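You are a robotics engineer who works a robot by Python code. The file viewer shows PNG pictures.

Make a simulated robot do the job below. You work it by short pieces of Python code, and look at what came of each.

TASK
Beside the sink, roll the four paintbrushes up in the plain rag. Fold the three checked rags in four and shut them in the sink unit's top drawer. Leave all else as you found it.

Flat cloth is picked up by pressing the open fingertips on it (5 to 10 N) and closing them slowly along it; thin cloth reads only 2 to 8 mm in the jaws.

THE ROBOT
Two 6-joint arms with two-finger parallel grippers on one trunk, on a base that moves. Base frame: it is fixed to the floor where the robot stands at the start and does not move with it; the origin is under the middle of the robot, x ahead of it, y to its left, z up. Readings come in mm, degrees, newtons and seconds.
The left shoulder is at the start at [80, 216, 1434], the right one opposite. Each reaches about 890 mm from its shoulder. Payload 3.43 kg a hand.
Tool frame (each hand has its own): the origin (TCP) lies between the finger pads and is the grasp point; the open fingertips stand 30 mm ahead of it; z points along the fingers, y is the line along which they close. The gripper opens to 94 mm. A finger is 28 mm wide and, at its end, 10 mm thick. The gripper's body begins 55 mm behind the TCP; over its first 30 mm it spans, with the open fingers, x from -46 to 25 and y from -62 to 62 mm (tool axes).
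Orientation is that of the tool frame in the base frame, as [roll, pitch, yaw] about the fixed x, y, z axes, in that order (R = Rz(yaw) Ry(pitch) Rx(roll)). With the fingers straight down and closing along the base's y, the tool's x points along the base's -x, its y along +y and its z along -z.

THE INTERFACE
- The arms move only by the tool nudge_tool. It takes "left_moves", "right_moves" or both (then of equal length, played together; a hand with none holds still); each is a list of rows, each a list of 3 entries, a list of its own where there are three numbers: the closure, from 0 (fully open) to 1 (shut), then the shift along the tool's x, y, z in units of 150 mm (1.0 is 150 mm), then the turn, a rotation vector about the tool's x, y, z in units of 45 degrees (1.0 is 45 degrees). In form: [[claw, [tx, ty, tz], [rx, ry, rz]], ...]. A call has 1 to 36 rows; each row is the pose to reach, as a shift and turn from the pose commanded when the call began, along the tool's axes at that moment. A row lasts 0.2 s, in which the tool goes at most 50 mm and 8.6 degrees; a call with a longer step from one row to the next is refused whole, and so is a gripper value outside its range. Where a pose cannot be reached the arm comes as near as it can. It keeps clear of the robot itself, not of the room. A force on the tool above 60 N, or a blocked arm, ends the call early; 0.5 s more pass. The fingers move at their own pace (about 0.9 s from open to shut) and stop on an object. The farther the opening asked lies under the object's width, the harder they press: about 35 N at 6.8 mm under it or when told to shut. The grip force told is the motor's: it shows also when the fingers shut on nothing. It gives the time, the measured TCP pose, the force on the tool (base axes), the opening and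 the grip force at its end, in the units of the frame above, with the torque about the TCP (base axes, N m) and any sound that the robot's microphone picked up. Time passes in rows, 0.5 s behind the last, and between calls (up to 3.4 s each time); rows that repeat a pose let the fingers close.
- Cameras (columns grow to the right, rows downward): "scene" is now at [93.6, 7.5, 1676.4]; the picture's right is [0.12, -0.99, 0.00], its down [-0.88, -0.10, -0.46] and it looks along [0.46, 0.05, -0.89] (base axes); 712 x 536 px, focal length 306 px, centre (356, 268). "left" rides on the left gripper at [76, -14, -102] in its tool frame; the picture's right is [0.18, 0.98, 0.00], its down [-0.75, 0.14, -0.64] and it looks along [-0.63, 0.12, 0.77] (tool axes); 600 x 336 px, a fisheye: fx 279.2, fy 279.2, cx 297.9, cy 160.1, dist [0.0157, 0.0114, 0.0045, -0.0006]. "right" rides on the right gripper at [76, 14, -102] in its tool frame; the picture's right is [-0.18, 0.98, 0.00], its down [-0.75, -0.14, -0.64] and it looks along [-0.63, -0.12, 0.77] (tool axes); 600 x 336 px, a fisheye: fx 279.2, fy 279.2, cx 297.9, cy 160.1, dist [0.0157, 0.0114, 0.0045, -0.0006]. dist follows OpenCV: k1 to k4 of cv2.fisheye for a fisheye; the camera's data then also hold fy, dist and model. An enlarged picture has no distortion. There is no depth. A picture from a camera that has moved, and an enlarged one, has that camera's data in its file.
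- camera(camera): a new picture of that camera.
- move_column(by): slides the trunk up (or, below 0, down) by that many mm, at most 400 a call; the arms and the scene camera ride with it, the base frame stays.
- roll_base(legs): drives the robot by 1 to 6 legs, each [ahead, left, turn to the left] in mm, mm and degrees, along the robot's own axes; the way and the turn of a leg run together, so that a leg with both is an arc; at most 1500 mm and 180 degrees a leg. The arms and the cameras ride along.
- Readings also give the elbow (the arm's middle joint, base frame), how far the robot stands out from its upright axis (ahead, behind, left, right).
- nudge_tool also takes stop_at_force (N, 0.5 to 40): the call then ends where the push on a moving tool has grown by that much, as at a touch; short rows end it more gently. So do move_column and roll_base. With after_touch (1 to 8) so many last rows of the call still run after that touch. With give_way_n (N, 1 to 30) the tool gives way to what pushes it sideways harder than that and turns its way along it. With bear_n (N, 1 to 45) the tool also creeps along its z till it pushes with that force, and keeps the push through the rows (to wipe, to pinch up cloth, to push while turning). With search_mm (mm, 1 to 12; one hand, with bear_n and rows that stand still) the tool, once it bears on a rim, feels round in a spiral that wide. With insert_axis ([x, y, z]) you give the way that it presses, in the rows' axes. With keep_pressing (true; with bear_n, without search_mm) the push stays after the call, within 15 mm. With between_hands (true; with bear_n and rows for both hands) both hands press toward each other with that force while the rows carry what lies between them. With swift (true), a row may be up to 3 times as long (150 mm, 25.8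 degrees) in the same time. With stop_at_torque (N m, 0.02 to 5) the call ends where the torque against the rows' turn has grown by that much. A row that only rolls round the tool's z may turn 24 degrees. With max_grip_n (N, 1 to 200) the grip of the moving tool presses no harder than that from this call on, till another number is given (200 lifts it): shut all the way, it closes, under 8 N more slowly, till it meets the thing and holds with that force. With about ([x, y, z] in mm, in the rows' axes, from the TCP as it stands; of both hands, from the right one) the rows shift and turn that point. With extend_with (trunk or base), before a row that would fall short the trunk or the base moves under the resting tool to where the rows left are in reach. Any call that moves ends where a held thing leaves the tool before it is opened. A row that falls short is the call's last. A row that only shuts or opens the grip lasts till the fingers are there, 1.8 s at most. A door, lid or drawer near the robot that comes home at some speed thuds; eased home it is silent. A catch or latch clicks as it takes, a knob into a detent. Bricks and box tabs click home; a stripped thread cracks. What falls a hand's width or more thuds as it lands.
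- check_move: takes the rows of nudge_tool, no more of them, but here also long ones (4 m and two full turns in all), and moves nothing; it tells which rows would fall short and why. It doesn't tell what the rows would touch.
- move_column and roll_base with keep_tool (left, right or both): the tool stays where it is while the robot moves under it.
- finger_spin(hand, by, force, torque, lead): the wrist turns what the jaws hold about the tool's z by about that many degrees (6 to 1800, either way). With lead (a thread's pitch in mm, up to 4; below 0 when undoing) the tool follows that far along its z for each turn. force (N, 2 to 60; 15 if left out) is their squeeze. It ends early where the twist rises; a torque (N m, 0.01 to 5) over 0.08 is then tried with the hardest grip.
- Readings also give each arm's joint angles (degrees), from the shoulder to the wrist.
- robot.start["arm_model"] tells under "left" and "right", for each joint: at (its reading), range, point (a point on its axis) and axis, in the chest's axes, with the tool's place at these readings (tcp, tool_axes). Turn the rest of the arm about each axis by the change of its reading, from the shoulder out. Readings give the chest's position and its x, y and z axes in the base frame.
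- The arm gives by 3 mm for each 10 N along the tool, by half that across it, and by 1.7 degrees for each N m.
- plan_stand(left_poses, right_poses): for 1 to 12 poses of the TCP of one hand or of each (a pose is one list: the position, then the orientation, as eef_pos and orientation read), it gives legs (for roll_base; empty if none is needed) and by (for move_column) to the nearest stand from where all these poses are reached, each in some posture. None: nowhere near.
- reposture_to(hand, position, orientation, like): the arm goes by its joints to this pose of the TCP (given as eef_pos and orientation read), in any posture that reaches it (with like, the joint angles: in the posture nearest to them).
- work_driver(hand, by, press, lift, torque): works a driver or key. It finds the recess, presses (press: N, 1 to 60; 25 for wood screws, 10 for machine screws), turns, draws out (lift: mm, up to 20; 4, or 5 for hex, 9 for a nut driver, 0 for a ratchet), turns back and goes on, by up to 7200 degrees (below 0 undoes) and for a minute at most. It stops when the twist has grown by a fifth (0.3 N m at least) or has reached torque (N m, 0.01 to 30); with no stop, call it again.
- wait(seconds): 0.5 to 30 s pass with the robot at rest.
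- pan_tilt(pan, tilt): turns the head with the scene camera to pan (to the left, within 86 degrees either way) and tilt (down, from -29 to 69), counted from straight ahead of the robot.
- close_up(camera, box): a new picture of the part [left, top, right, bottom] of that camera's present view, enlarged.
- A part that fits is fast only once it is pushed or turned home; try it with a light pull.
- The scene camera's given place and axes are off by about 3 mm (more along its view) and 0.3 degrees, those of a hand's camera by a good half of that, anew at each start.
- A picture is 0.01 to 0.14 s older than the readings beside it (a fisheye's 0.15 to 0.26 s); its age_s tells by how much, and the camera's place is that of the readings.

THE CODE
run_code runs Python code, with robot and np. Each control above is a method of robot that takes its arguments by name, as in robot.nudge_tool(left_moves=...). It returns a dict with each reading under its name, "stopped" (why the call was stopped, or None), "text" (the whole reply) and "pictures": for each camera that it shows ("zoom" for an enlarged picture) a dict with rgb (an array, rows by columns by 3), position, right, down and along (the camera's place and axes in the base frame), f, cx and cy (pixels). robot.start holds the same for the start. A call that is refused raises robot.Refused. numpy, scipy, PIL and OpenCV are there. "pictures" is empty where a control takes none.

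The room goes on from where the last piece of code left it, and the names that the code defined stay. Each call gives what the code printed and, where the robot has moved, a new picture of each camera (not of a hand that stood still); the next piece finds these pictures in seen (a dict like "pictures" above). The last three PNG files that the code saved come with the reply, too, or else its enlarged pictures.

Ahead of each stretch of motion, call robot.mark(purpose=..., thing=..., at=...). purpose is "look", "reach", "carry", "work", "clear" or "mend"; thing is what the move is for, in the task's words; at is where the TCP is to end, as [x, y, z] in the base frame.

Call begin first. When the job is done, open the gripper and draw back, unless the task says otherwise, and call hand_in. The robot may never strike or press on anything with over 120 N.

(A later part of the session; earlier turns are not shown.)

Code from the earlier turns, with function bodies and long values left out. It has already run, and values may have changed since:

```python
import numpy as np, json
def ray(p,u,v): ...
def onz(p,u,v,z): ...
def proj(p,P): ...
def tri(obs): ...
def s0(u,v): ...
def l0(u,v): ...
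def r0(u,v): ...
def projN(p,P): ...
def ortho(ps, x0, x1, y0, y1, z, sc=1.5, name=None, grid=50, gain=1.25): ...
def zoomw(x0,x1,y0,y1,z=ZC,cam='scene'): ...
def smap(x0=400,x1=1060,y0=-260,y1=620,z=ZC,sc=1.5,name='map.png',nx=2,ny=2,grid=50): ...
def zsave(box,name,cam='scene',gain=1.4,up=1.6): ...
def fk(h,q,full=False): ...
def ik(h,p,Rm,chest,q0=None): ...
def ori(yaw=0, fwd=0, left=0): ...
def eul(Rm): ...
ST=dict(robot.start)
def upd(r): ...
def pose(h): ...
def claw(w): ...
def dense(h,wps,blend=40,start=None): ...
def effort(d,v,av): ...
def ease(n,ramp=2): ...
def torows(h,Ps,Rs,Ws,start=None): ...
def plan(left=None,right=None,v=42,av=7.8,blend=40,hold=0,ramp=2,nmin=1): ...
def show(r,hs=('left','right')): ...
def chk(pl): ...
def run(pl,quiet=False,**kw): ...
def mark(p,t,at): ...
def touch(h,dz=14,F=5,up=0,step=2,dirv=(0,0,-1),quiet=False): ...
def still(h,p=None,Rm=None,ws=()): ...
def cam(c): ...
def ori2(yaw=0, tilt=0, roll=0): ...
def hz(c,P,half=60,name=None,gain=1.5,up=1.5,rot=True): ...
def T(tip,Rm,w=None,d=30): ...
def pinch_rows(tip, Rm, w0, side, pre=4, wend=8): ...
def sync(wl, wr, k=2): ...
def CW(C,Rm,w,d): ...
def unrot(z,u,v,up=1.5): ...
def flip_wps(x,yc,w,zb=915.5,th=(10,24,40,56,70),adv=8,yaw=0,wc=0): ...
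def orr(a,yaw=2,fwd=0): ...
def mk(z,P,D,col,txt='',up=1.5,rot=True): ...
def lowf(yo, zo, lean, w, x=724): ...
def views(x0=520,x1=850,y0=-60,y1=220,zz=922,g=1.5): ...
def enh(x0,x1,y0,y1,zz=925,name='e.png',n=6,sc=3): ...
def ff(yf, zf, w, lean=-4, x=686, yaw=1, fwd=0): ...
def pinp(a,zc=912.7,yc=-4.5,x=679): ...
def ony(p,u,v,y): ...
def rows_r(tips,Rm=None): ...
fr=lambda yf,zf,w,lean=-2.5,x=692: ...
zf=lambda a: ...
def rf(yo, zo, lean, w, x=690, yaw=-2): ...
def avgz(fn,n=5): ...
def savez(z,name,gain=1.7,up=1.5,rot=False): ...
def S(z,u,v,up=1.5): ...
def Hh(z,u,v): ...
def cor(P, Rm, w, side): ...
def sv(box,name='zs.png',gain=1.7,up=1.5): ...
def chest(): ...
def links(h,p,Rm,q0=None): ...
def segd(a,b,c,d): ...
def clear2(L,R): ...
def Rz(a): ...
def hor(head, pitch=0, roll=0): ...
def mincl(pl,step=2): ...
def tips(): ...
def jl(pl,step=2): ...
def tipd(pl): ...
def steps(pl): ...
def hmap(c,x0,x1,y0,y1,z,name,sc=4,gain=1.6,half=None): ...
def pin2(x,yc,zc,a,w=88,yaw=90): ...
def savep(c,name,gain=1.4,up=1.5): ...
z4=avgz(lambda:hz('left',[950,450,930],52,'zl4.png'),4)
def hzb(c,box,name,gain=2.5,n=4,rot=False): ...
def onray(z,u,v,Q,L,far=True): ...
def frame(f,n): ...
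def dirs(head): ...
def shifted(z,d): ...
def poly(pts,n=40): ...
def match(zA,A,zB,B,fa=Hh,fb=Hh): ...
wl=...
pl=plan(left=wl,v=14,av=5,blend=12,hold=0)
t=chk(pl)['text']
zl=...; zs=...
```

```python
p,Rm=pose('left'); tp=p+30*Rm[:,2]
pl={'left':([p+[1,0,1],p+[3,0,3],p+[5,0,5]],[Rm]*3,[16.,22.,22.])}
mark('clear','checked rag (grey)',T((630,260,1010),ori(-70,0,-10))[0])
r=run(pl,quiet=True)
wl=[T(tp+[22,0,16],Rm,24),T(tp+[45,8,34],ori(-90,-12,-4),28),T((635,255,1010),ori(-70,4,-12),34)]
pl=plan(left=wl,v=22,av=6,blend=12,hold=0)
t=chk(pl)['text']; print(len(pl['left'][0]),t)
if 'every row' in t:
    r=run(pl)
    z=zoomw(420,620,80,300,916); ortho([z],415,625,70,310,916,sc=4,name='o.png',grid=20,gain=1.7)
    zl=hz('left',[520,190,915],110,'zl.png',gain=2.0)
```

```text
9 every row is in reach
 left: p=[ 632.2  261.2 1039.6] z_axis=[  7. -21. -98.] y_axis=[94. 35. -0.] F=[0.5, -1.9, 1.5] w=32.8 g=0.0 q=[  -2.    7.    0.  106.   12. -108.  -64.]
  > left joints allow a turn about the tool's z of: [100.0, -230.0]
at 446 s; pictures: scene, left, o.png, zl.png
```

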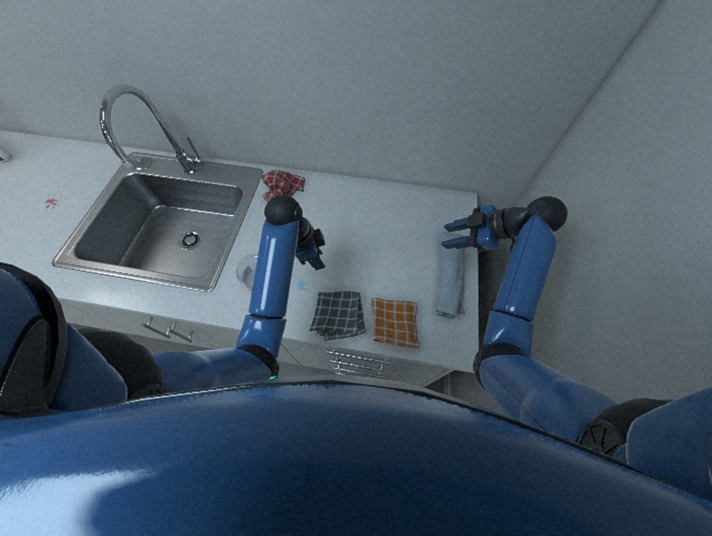

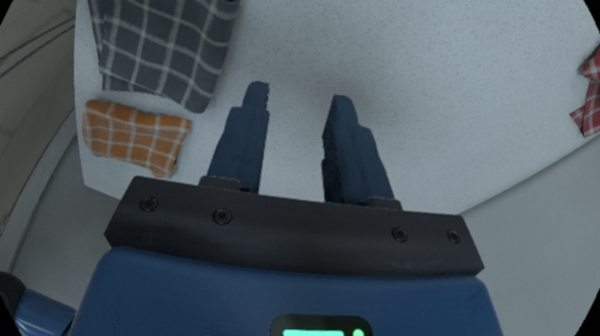

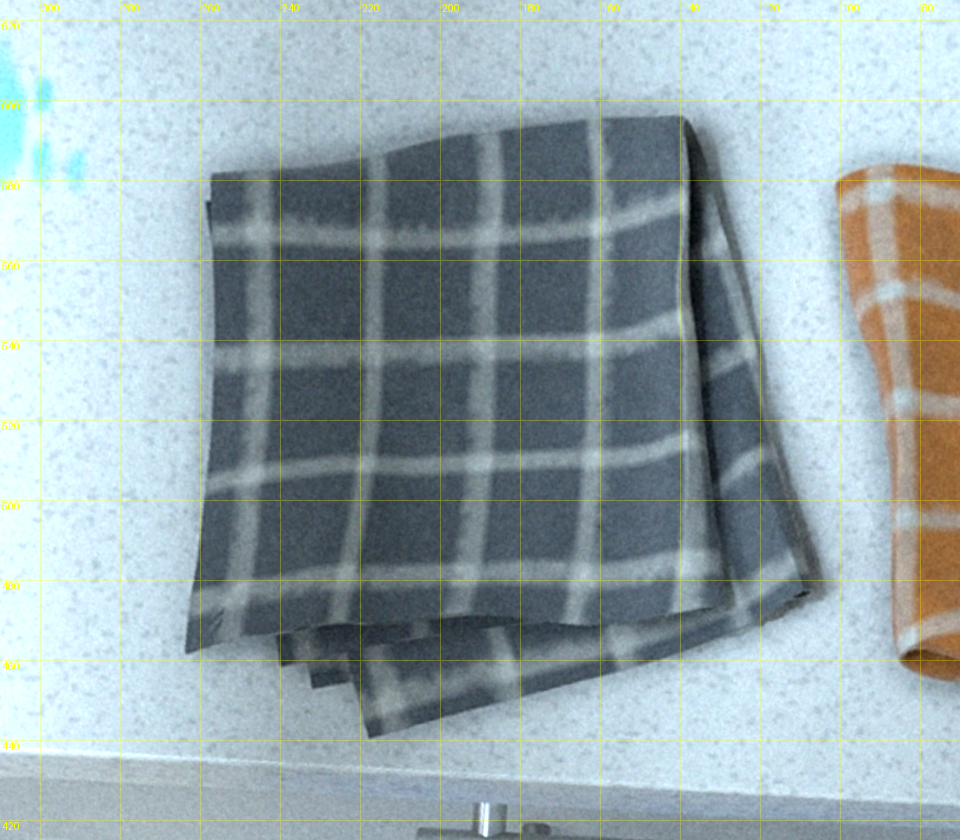

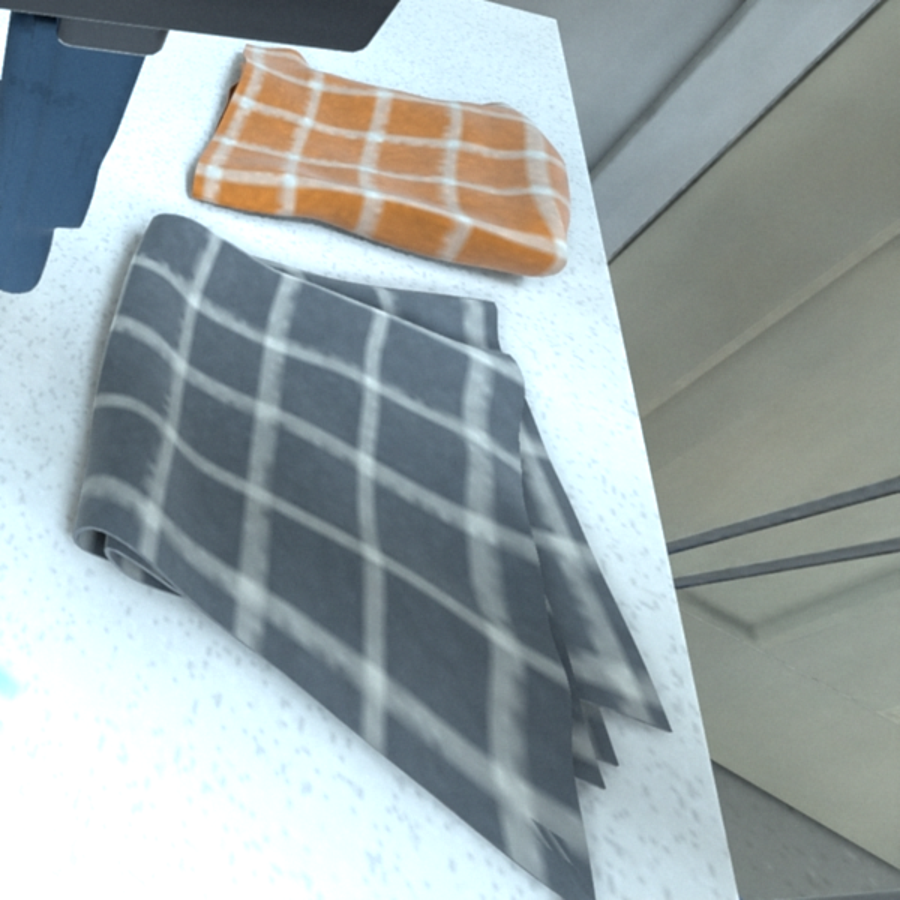

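```python
for nm,b,z_ in [('c4',(670,730),911),('c3',(618,764),913),('c2',(605,787),914),('lowR',(497,302),916)]:
    print(nm,np.round(onz(zl,*unrot(zl,*b),z_)))
print('scene:',[(441,218),(453,232),(458,241),(476,106)])
```

```text
c4 [440. 218. 911.]
c3 [454. 233. 913.]
c2 [458. 240. 914.]
lowR [469.  98. 916.]
scene: [(441, 218), (453, 232), (458, 241), (476, 106)]
at 446 s; pictures: none, as the robot has not moved
```

```python
A=np.array([450,204.]); B=np.array([486,251.]); d=B-A; w0=np.linalg.norm(d)-10
yaw=np.degrees(np.arctan2(d[1],d[0]))-90; Rq=ori(yaw,0,0); Gq=np.r_[(A+B)/2,916.]
wl=[T((540,240,985),ori(-52,4,-6),w0),T(Gq+[2,0,32],Rq,w0),T(Gq,Rq,w0)]
pl=plan(left=wl,v=28,av=6,blend=16)
t=chk(pl)['text']; print(len(pl['left'][0]),t,yaw,w0)
if 'every row' in t:
    mark('mend','checked rag (grey): square up the corners',wl[-1][0])
    r=run(pl)
    p=wl[-1][0]
    Ws=[w0]*4+list(np.arange(w0-4,w0-24.1,-4.))+[w0-24]
    r=run({'left':([p]*len(Ws),[Rq]*len(Ws),[float(w) for w in Ws])},bear_n=5)
    zl=hzb('left',[130,0,470,336],'zl.png',2.0,n=1,rot=True)
    z=zoomw(420,620,80,300,916); ortho([z],415,625,70,310,916,sc=4,name='o.png',grid=20,gain=1.7)
```

```text
10 every row is in reach -37.45057823173672 49.20304046246274
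 left: p=[467.5 227.5 946.3] z_axis=[  -0.   -0. -100.] y_axis=[61. 79. -0.] F=[0.1, -2.0, -1.3] w=49.1 g=0.1 q=[-20. -16.   0. 113.   0. -97. -18.]
  > left joints allow a turn about the tool's z of: [150.0, -190.0]
 left: p=[468.8 227.1 942.8] z_axis=[   1.   -0. -100.] y_axis=[61. 79.  1.] F=[-1.0, -0.8, 5.0] w=23.9 g=0.9 q=[-20. -16.   0. 113.  -0. -96. -17.]
  > left joints allow a turn about the tool's z of: [150.0, -190.0]
at 451 s; pictures: scene, left, zl.png, o.png
```

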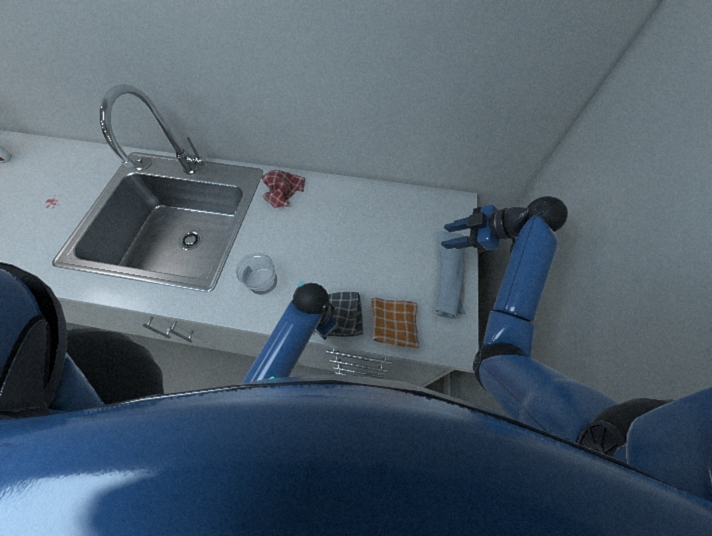

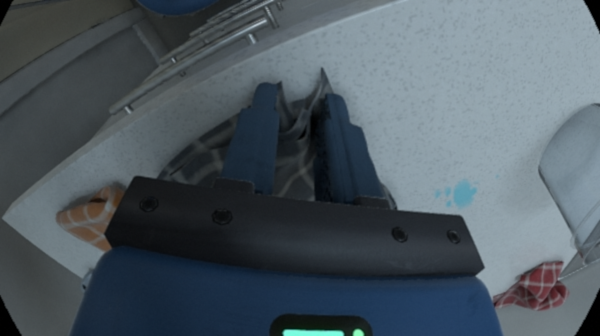

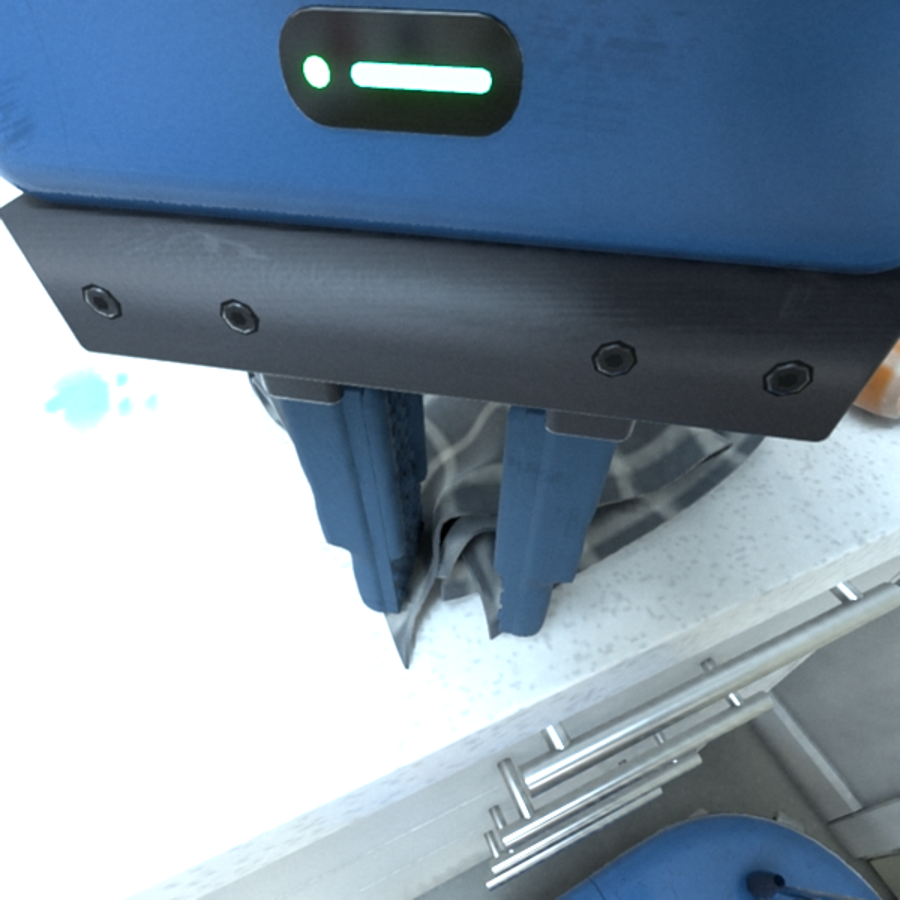

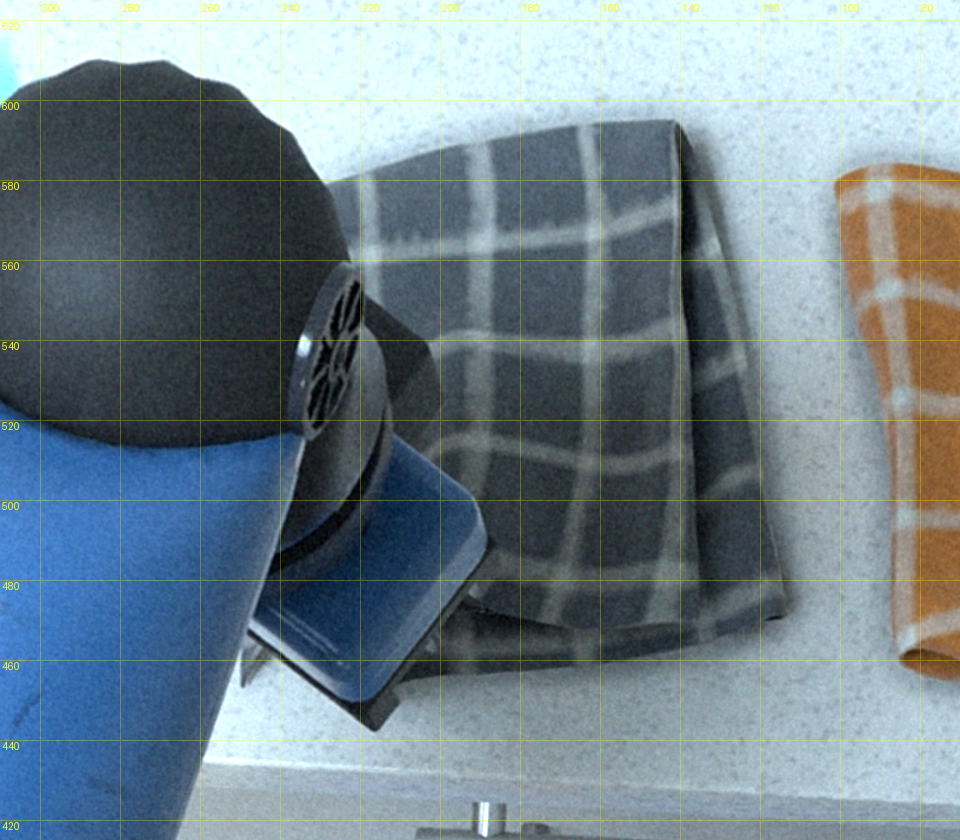

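```python
wl=[T(Gq+[0,0,40],Rq,26),T((560,280,1030),ori(-30,10,-6),36),T((700,340,1060),ori(-15,24,0),46)]
pl=plan(left=wl,v=36,av=6,blend=20)
t=chk(pl)['text']; print(len(pl['left'][0]),t)
if 'every row' in t:
    mark('reach','checked rag (red)',wl[-1][0])
    r=run(pl)
    z=zoomw(420,620,80,300,916); ortho([z],415,625,70,310,916,sc=4,name='o.png',grid=20,gain=1.7)
    zl=avgz(lambda:hz('left',[950,450,930],70,'zl.png'),4); savez(zl,'zl.png',gain=1.9,rot=True)
```

```text
11 every row is in reach
 left: p=[ 689.5  340.4 1083.7] z_axis=[ 40.  -0. -92.] y_axis=[24. 97. 10.] F=[-0.8, -1.0, -0.4] w=44.8 g=0.1 q=[  4.   7.   0. 111.   2. -95. -19.]
  > left joints allow a turn about the tool's z of: [150.0, -190.0]
at 454 s; pictures: scene, left, o.png, zl.png
```

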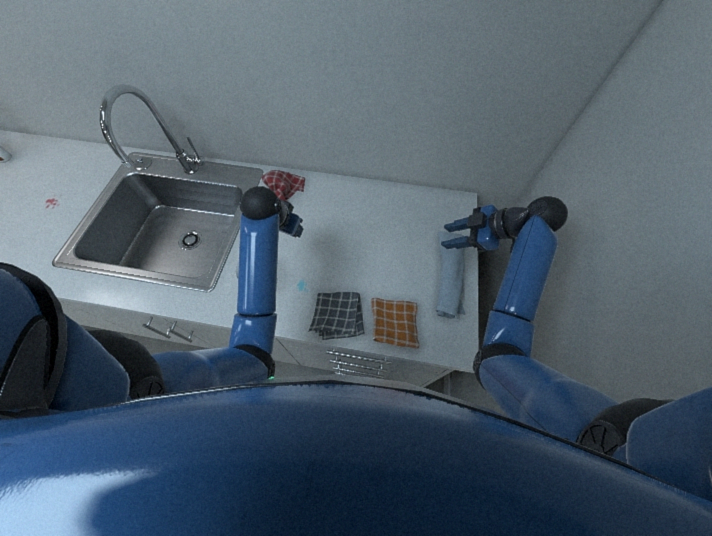

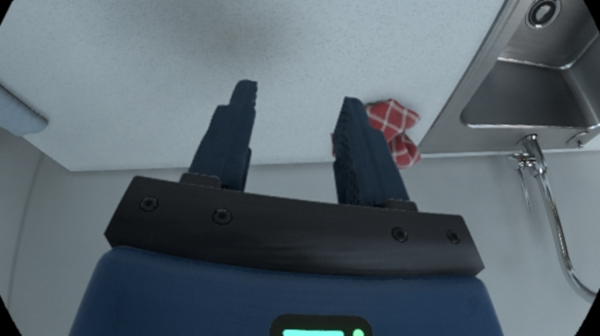

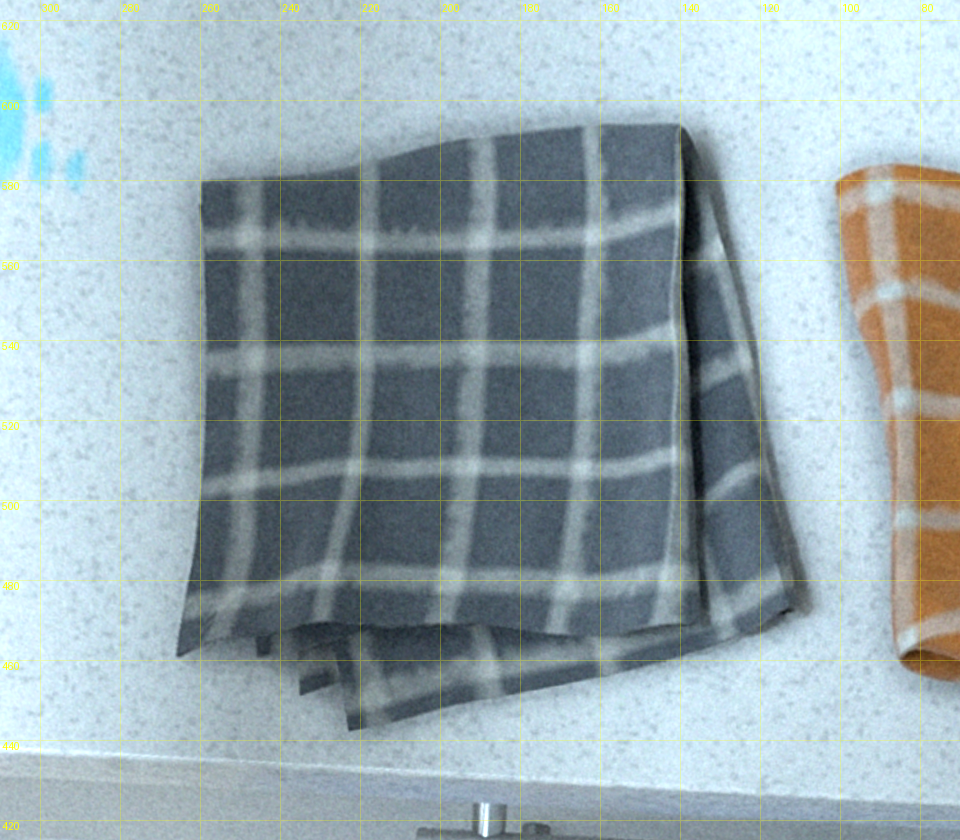

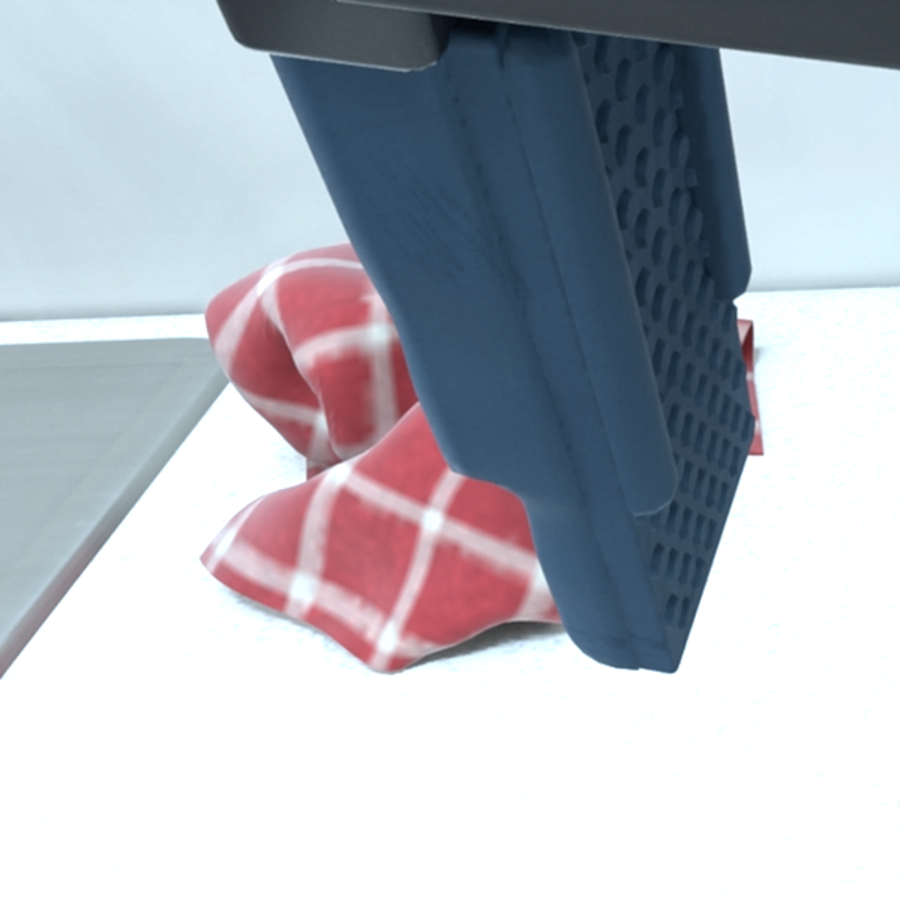

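```python
zd2=avgz(lambda: sv([890,950,470,530,910,940],'zd2.png'),6); savez(zd2,'zd2.png',gain=1.7)
zl5=avgz(lambda:hz('left',[912,495,925],30,'zl5.png'),6); savez(zl5,'zl5.png',gain=1.7,rot=True)
```

```text
at 454 s; pictures: zd2.png, zl5.png
```

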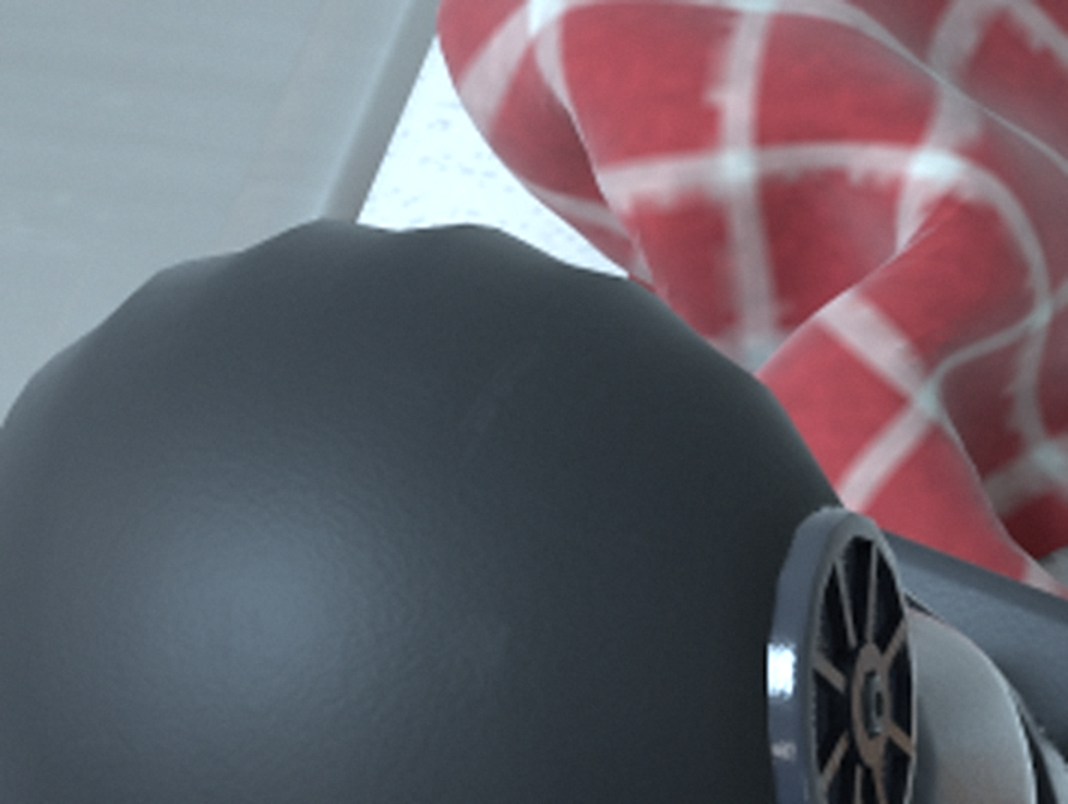

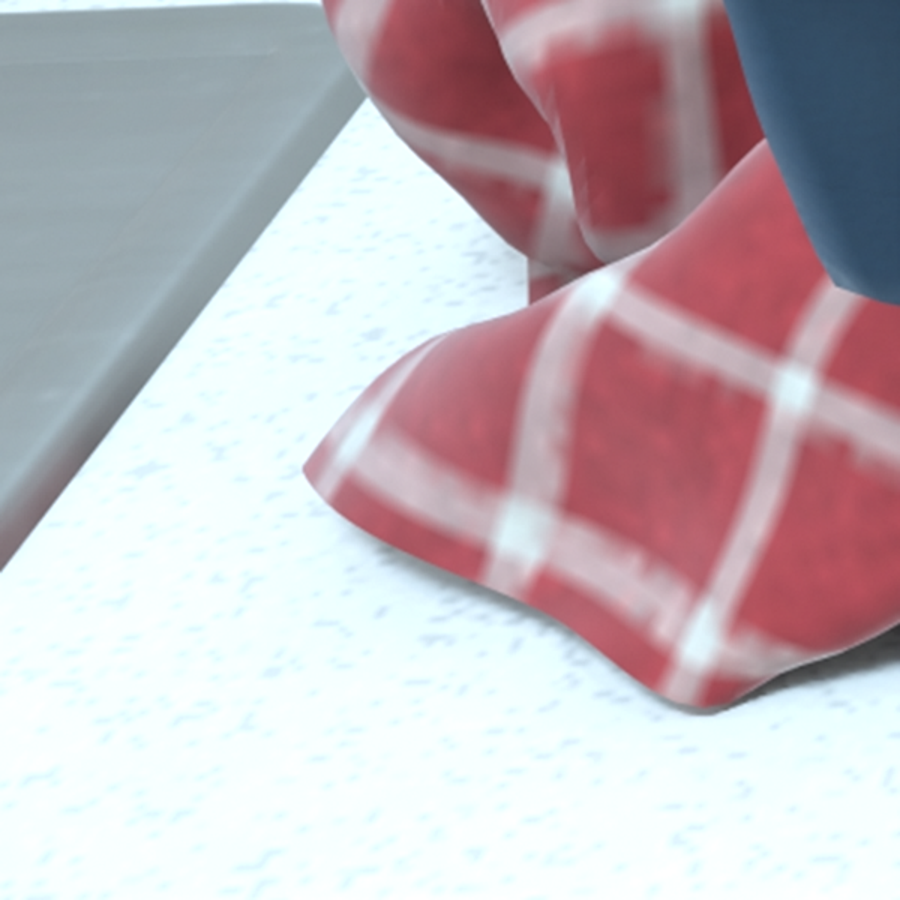

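```python
Rg=Rz(8)@ori(0,33,0); Gr=np.array([920,500,921.])
mark('reach','checked rag (red)',T(Gr,Rg)[0])
r=upd(robot.move_column(by=-80)); print(r['stopped'],ST['chest position'],tips())
wl=[T((800,430,995),Rz(4)@ori(-5,30,0),46),T(Gr-62*Rg[:,2],Rg,46)]
pl=plan(left=wl,v=36,av=6,blend=25)
t=chk(pl)['text']; print(len(pl['left'][0]),t); jl(pl)
print(ik('left',T(Gr,Rg)[0],Rg,chest(),ST['left_joint angles']))
if 'every row' in t:
    r=run(pl)
    zl=avgz(lambda:hz('left',[915,495,925],90,'zl.png'),3); savez(zl,'zl.png',gain=1.7,rot=True)
```

```text
None [150.2, 99.0, 1427.4] [array([701.2, 340.4, 976. ]), array([ 704.7,  -75.5, 1006.7])]
9 every row is in reach
left [(110, 2, -94, -18, 0), (102, 3, -90, -16, 0), (92, 4, -83, -13, 0), (77, 5, -74, -11, 0), (65, 5, -67, -9, 0), (65, 5, -67, -9, 0)]
(array([ 16.6,  43.5,   0. ,  40.1,   6. , -51.1, -11. ]), 2.2806126086890915e-13)
 left: p=[868.9 493.7 997.9] z_axis=[ 54.   8. -84.] y_axis=[-15.  99.  -0.] F=[0.3, -1.2, 0.5] w=44.8 g=0.0 q=[ 17.  34.   0.  66.   5. -68.  -9.]
  > left joints allow a turn about the tool's z of: [160.0, -180.0]
at 458 s; pictures: scene, right, left, zl.png
```

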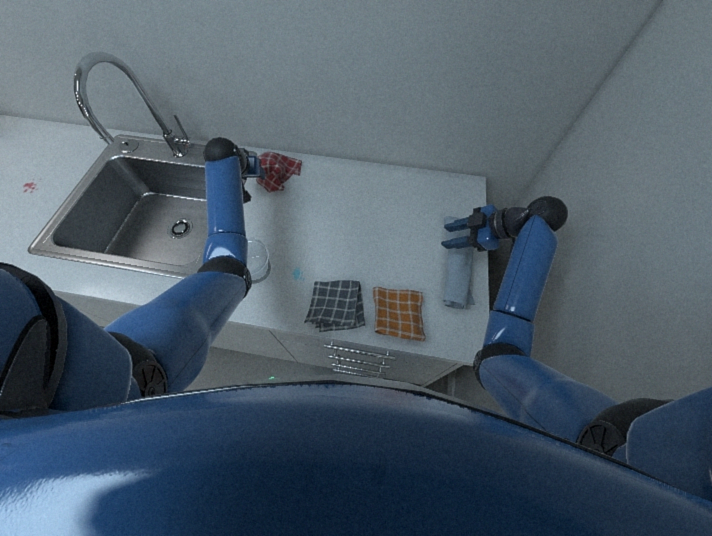

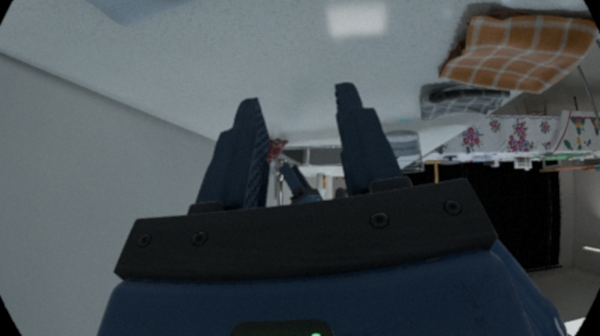

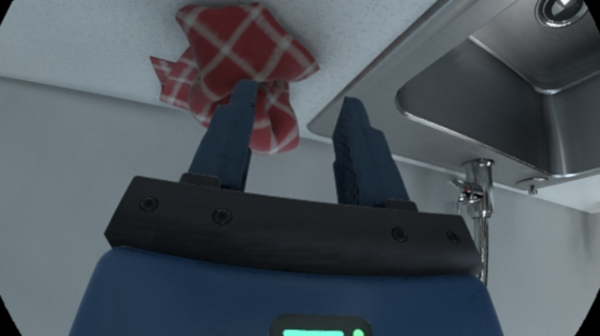

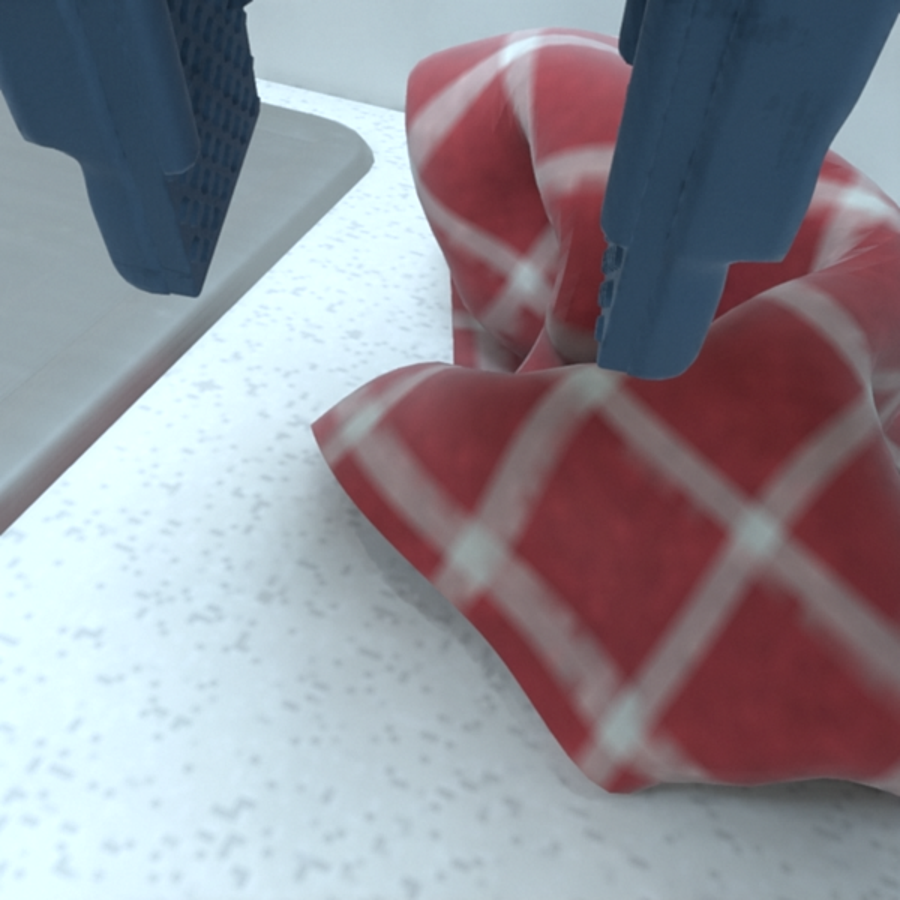

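```python
for nm,a,b,c in [('A',(303,468),(311,426),(35,560)),('i00',(358,440),(362,428),(75,550)),('i10',(520,535),(477,552),(182,638)),('i20',(698,640),(622,732),(298,742)),('i11',(598,290),(592,385),(265,492)),('i21',(795,388),(757,533),(392,590)),('e1',(508,588),(450,595),(165,668)),('eb',(440,335),(447,364),(140,492))]:
    X,e=tri([Hh(zl5,*a),Hh(zl,*b),Hh(z4,*c)]); print(nm,X.round(0),e)
```

```text
A [914. 516. 918.] [2.0, 0.4, 1.7]
i00 [909. 506. 925.] [2.1, 1.0, 1.8]
i10 [891. 483. 923.] [1.6, 0.4, 1.7]
i20 [873. 460. 921.] [2.1, 0.3, 1.8]
i11 [901. 472. 948.] [2.1, 0.9, 1.5]
i21 [887. 449. 942.] [2.1, 0.5, 1.6]
e1 [889. 486. 917.] [1.8, 0.7, 1.4]
eb [912. 496. 937.] [1.7, 1.0, 2.1]
at 458 s; pictures: none, as the robot has not moved
```

```python
Rg=Rz(8)@ori(-95,31,0); Gr=np.array([915,481,928.])
wl=[T(Gr-52*Rg[:,2],Rz(8)@ori(-85,31,0),48),T(Gr,Rg,48)]
pl=plan(left=wl,v=24,av=8,blend=14)
P,RR,W=pl['left']
for w in [38,28,18,8,0,0]: P.append(P[-1]); RR.append(RR[-1]); W.append(float(w))
t=chk(pl)['text']; print(len(P),t); steps(pl); jl(pl)
if 'every row' in t:
    mark('reach','checked rag (red)',wl[-1][0])
    r=run(pl,max_grip_n=22)
    zl=hz('left',Gr,110,'zl.png',gain=1.8)
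```

```text
21 every row is in reach
left max step 22.4 deg 7.6
left [(66, 5, -67, -11, 0), (66, 5, -68, -25, 0), (65, 5, -68, -40, 0), (65, 5, -68, -55, 0), (65, 4, -69, -70, 0), (64, 4, -69, -85, 0), (56, 3, -63, -97, 0), (45, 4, -56, -103, 0), (45, 4, -56, -103, 0), (45, 4, -56, -103, 0), (45, 4, -56, -103, 0), (45, 4, -56, -103, 0)]
 left: p=[899.7 478.5 953.4] z_axis=[ 51.   7. -86.] y_axis=[86.  3. 51.] F=[0.3, -1.4, -1.7] w=2.5 g=19.8 q=[  15.   42.    0.   45.    4.  -57. -103.]
  > left joints allow a turn about the tool's z of: [70.0, -270.0]
at 465 s; pictures: scene, left, zl.png
```

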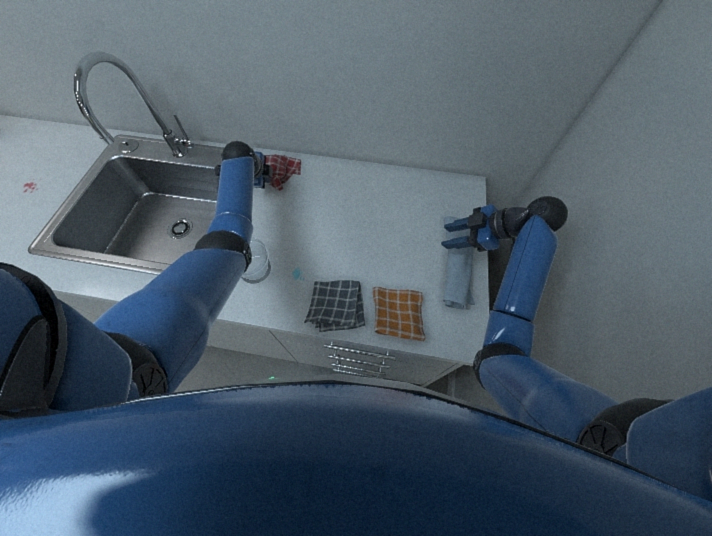

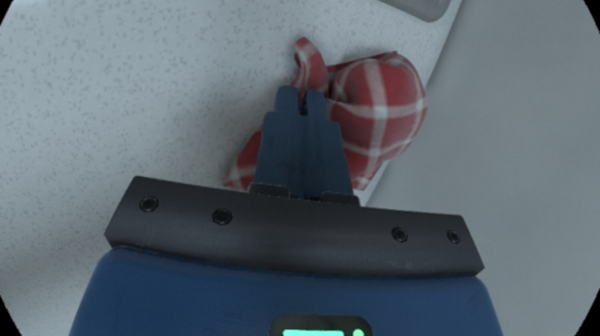

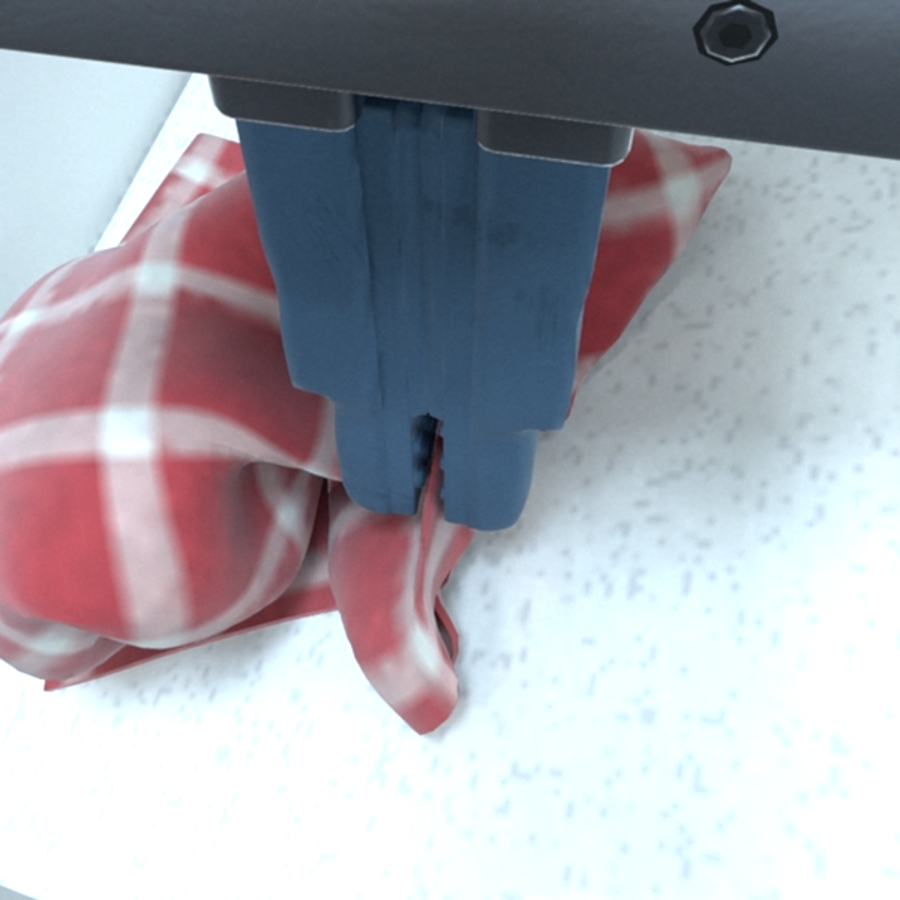

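```python
wl=[T((900,472,1010),Rz(6)@ori(-95,34,0),0),T((852,385,1150),Rz(0)@ori(-95,45,0),0),T((805,235,1265),Rz(-15)@ori(-95,57,0),0),T((785,125,1300),Rz(-25)@ori(-95,62,0),0)]
wr=[T((690,-75,1050),ori(60,30,35),38),T((655,-45,1080),hor(52,16),34)]
pl=plan(left=wl,right=wr,v=32,blend=40,hold=2)
t=chk(pl)['text']; print(len(pl['left'][0]),t); jl(pl); print(mincl(pl)[0])
if 'every row' in t:
    mark('carry','checked rag (red)',wl[-1][0])
    r=run(pl)
```

```text
21 every row is in reach
left [(49, 4, -58, -103, 0), (66, 4, -69, -103, 0), (82, 5, -77, -103, 0), (95, 6, -83, -102, 0), (105, 6, -88, -101, 0), (113, 7, -91, -100, 0), (119, 8, -94, -100, 0), (124, 8, -95, -99, 0), (125, 8, -95, -99, 0), (125, 8, -94, -98, 0), (125, 8, -94, -98, 0), (125, 8, -94, -98, 0)]
right [(96, 44, -105, -83, 0), (101, 44, -103, -76, 0), (107, 43, -100, -69, 0), (112, 41, -98, -61, 0), (116, 38, -95, -54, 0), (119, 39, -92, -50, 0), (120, 47, -88, -53, 0), (119, 55, -85, -57, 0), (118, 63, -81, -61, 0), (117, 68, -80, -64, 0), (117, 68, -80, -64, 0), (117, 68, -80, -64, 0)]
[321, 321, 321, 321, 321, 321, 321, 320, 283, 263, 263, 263]
 left: p=[ 760.1  136.  1313.4] z_axis=[ 80. -37. -47.] y_axis=[ 39. -28.  88.] F=[0.8, -1.1, 1.6] w=2.5 g=19.9 q=[-16.  31.   0. 125.   8. -94. -99.]
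 right: p=[ 637.8  -68.  1087.8] z_axis=[ 59.  76. -28.] y_axis=[-79.  61.   0.] F=[-0.1, -2.6, 0.1] w=33.0 g=0.1 q=[ 20.  -6.   0. 118.  69. -80. -64.]
  > left joints allow a turn about the tool's z of: [70.0, -270.0]
  > right joints allow a turn about the tool's z of: [230.0, -100.0]
at 469 s; pictures: scene, right, left
```

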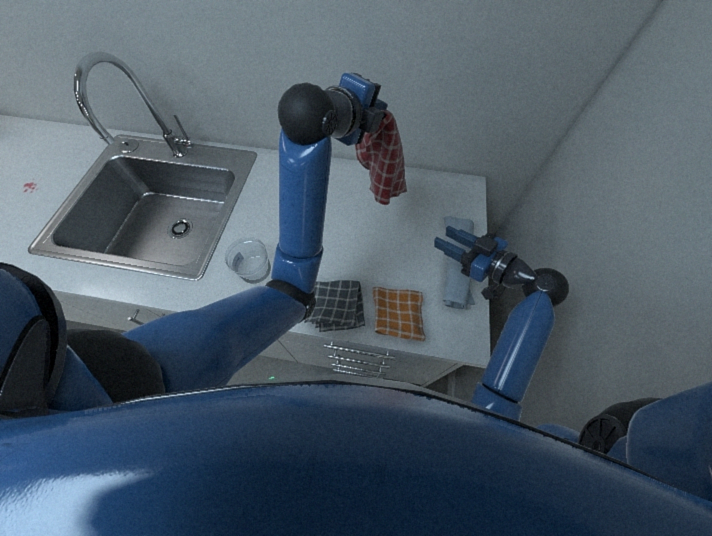

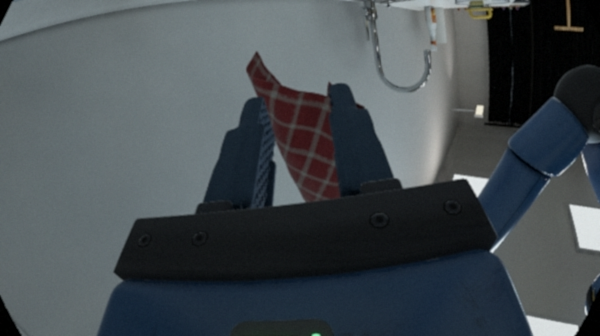

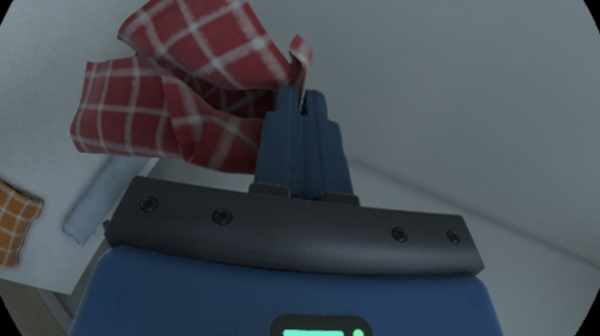

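```python
for i in range(3): cam('right')
zs=sv([720,850,30,190,990,1290],'zs.png',gain=1.9)
zr=hz('right',[785,110,1110],120,'zr.png',gain=2.0)
pl_=savep('left','l.png',1.8,2)
```

```text
at 471 s; pictures: zs.png, zr.png, l.png
```

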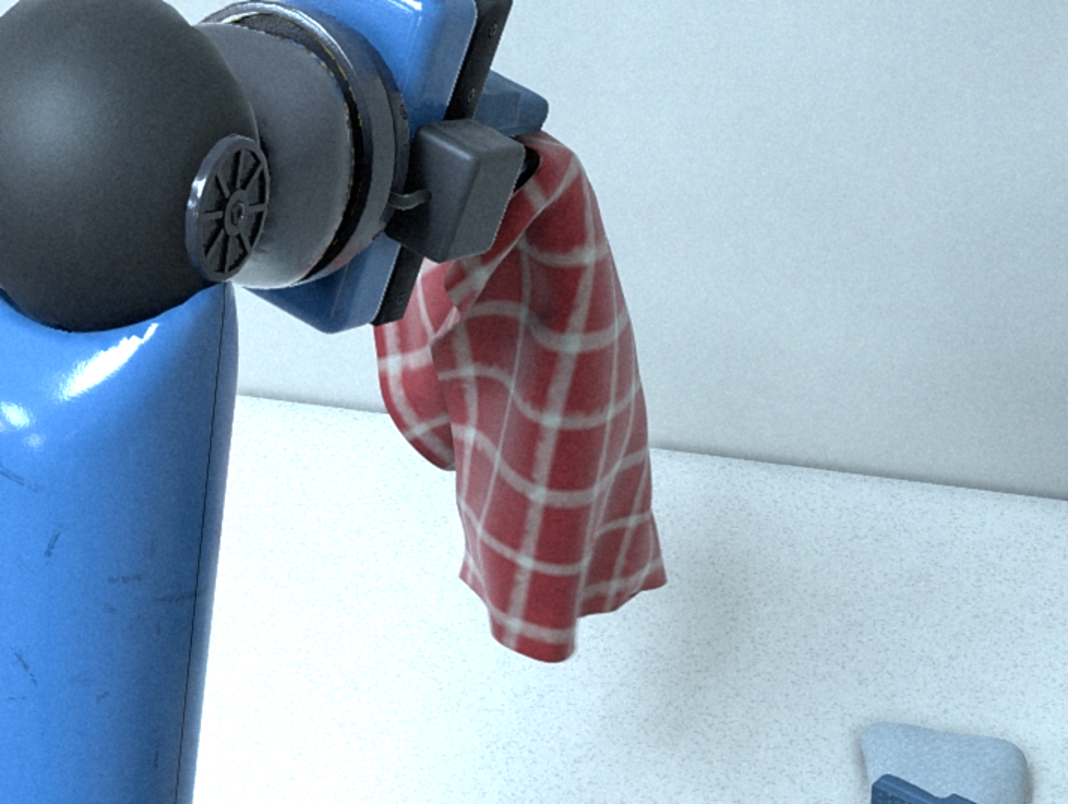

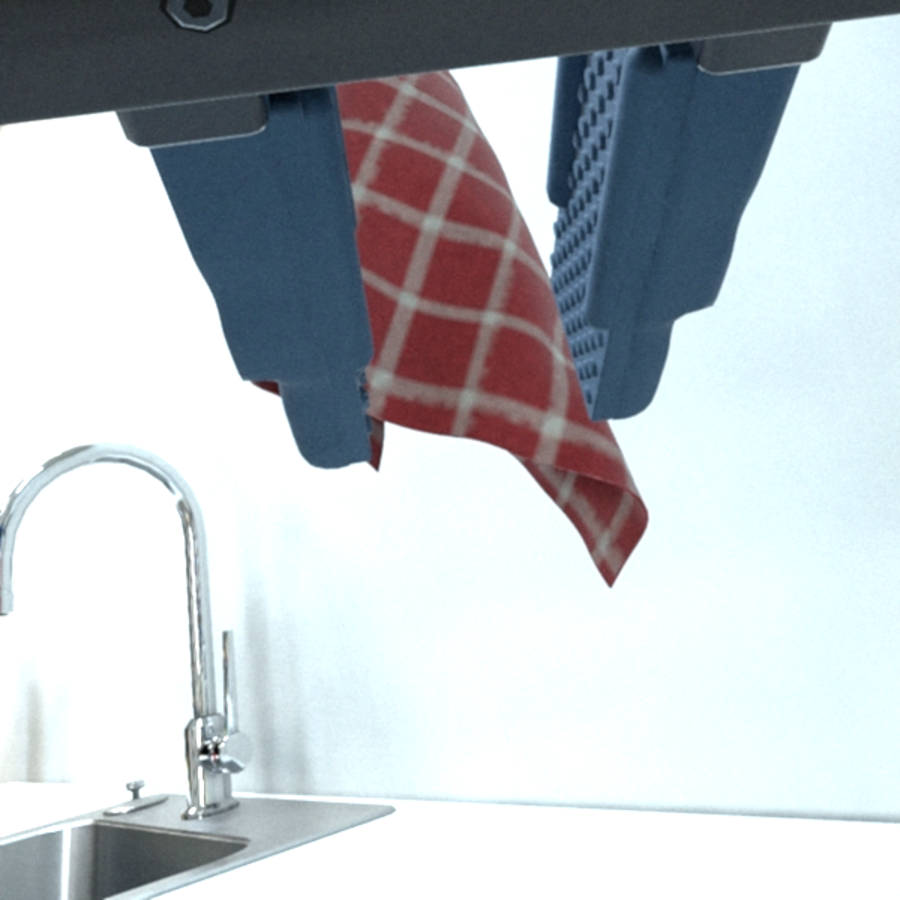

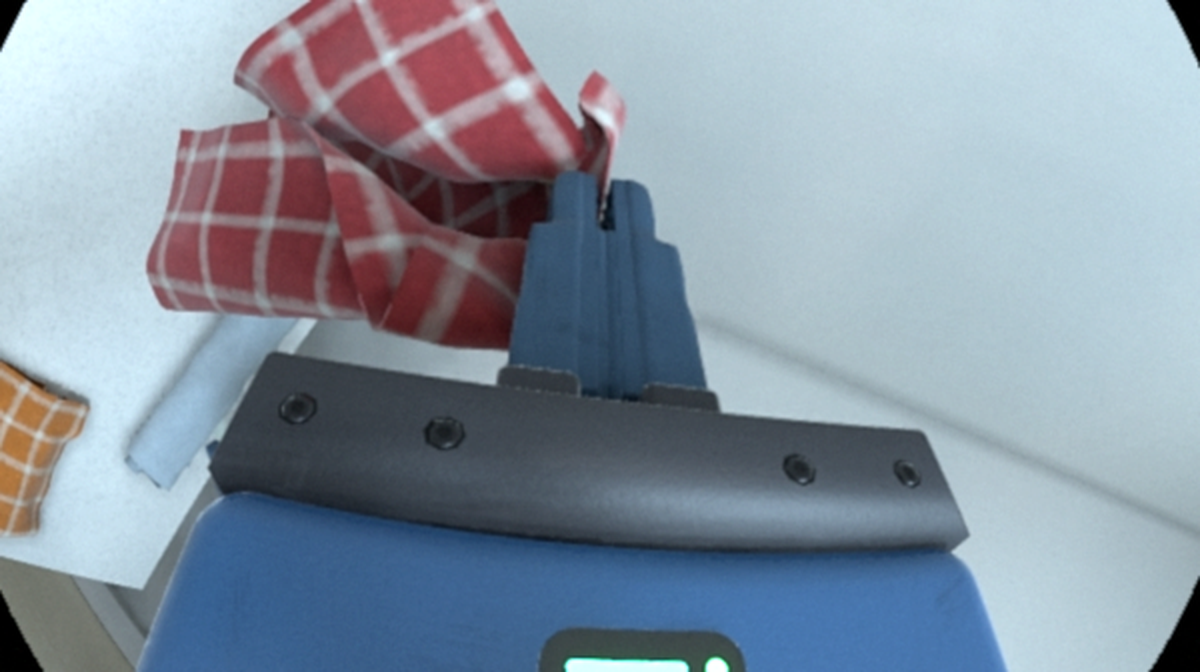

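```python
zs2=avgz(lambda: sv([750,850,40,140,1030,1110],'zs2.png'),3); savez(zs2,'zs2.png',gain=2.0)
zr2=hzb('right',[232,42,302,112],'zr2.png',2.4,n=4,rot=True)
for nm,a,b in [('C?',(667,583),(611,586)),('turn?',(667,583),(648,520)),('B',(460,576),(377,470)),('m',(512,626),(380,378)),('m2',(575,636),(380,378)),('n2',(585,595),(468,397)),('n3',(614,583),(552,425)),('n2b',(614,583),(468,397))]:
    X,e=tri([S(zs,*a),Hh(zr,*b)]); print(nm,X.round(0),e)
X,e=tri([S(zs,460,576),(pl_,181/2,129/2)]); print('B',X.round(),e)
```

```text
C? [ 793.   42. 1049.] [13.6, 13.6]
turn? [ 796.   35. 1059.] [2.4, 2.4]
B [ 760.  128. 1095.] [0.7, 0.7]
m [ 731.   96. 1112.] [11.8, 11.8]
m2 [ 722.   74. 1111.] [4.3, 4.3]
n2 [ 753.   70. 1103.] [5.2, 5.2]
n3 [ 774.   56. 1089.] [5.9, 5.9]
n2b [ 753.   62. 1105.] [1.0, 1.0]
B [ 765.  128. 1089.] [0.5, 0.5]
at 473 s; pictures: zs2.png, zr2.png
```

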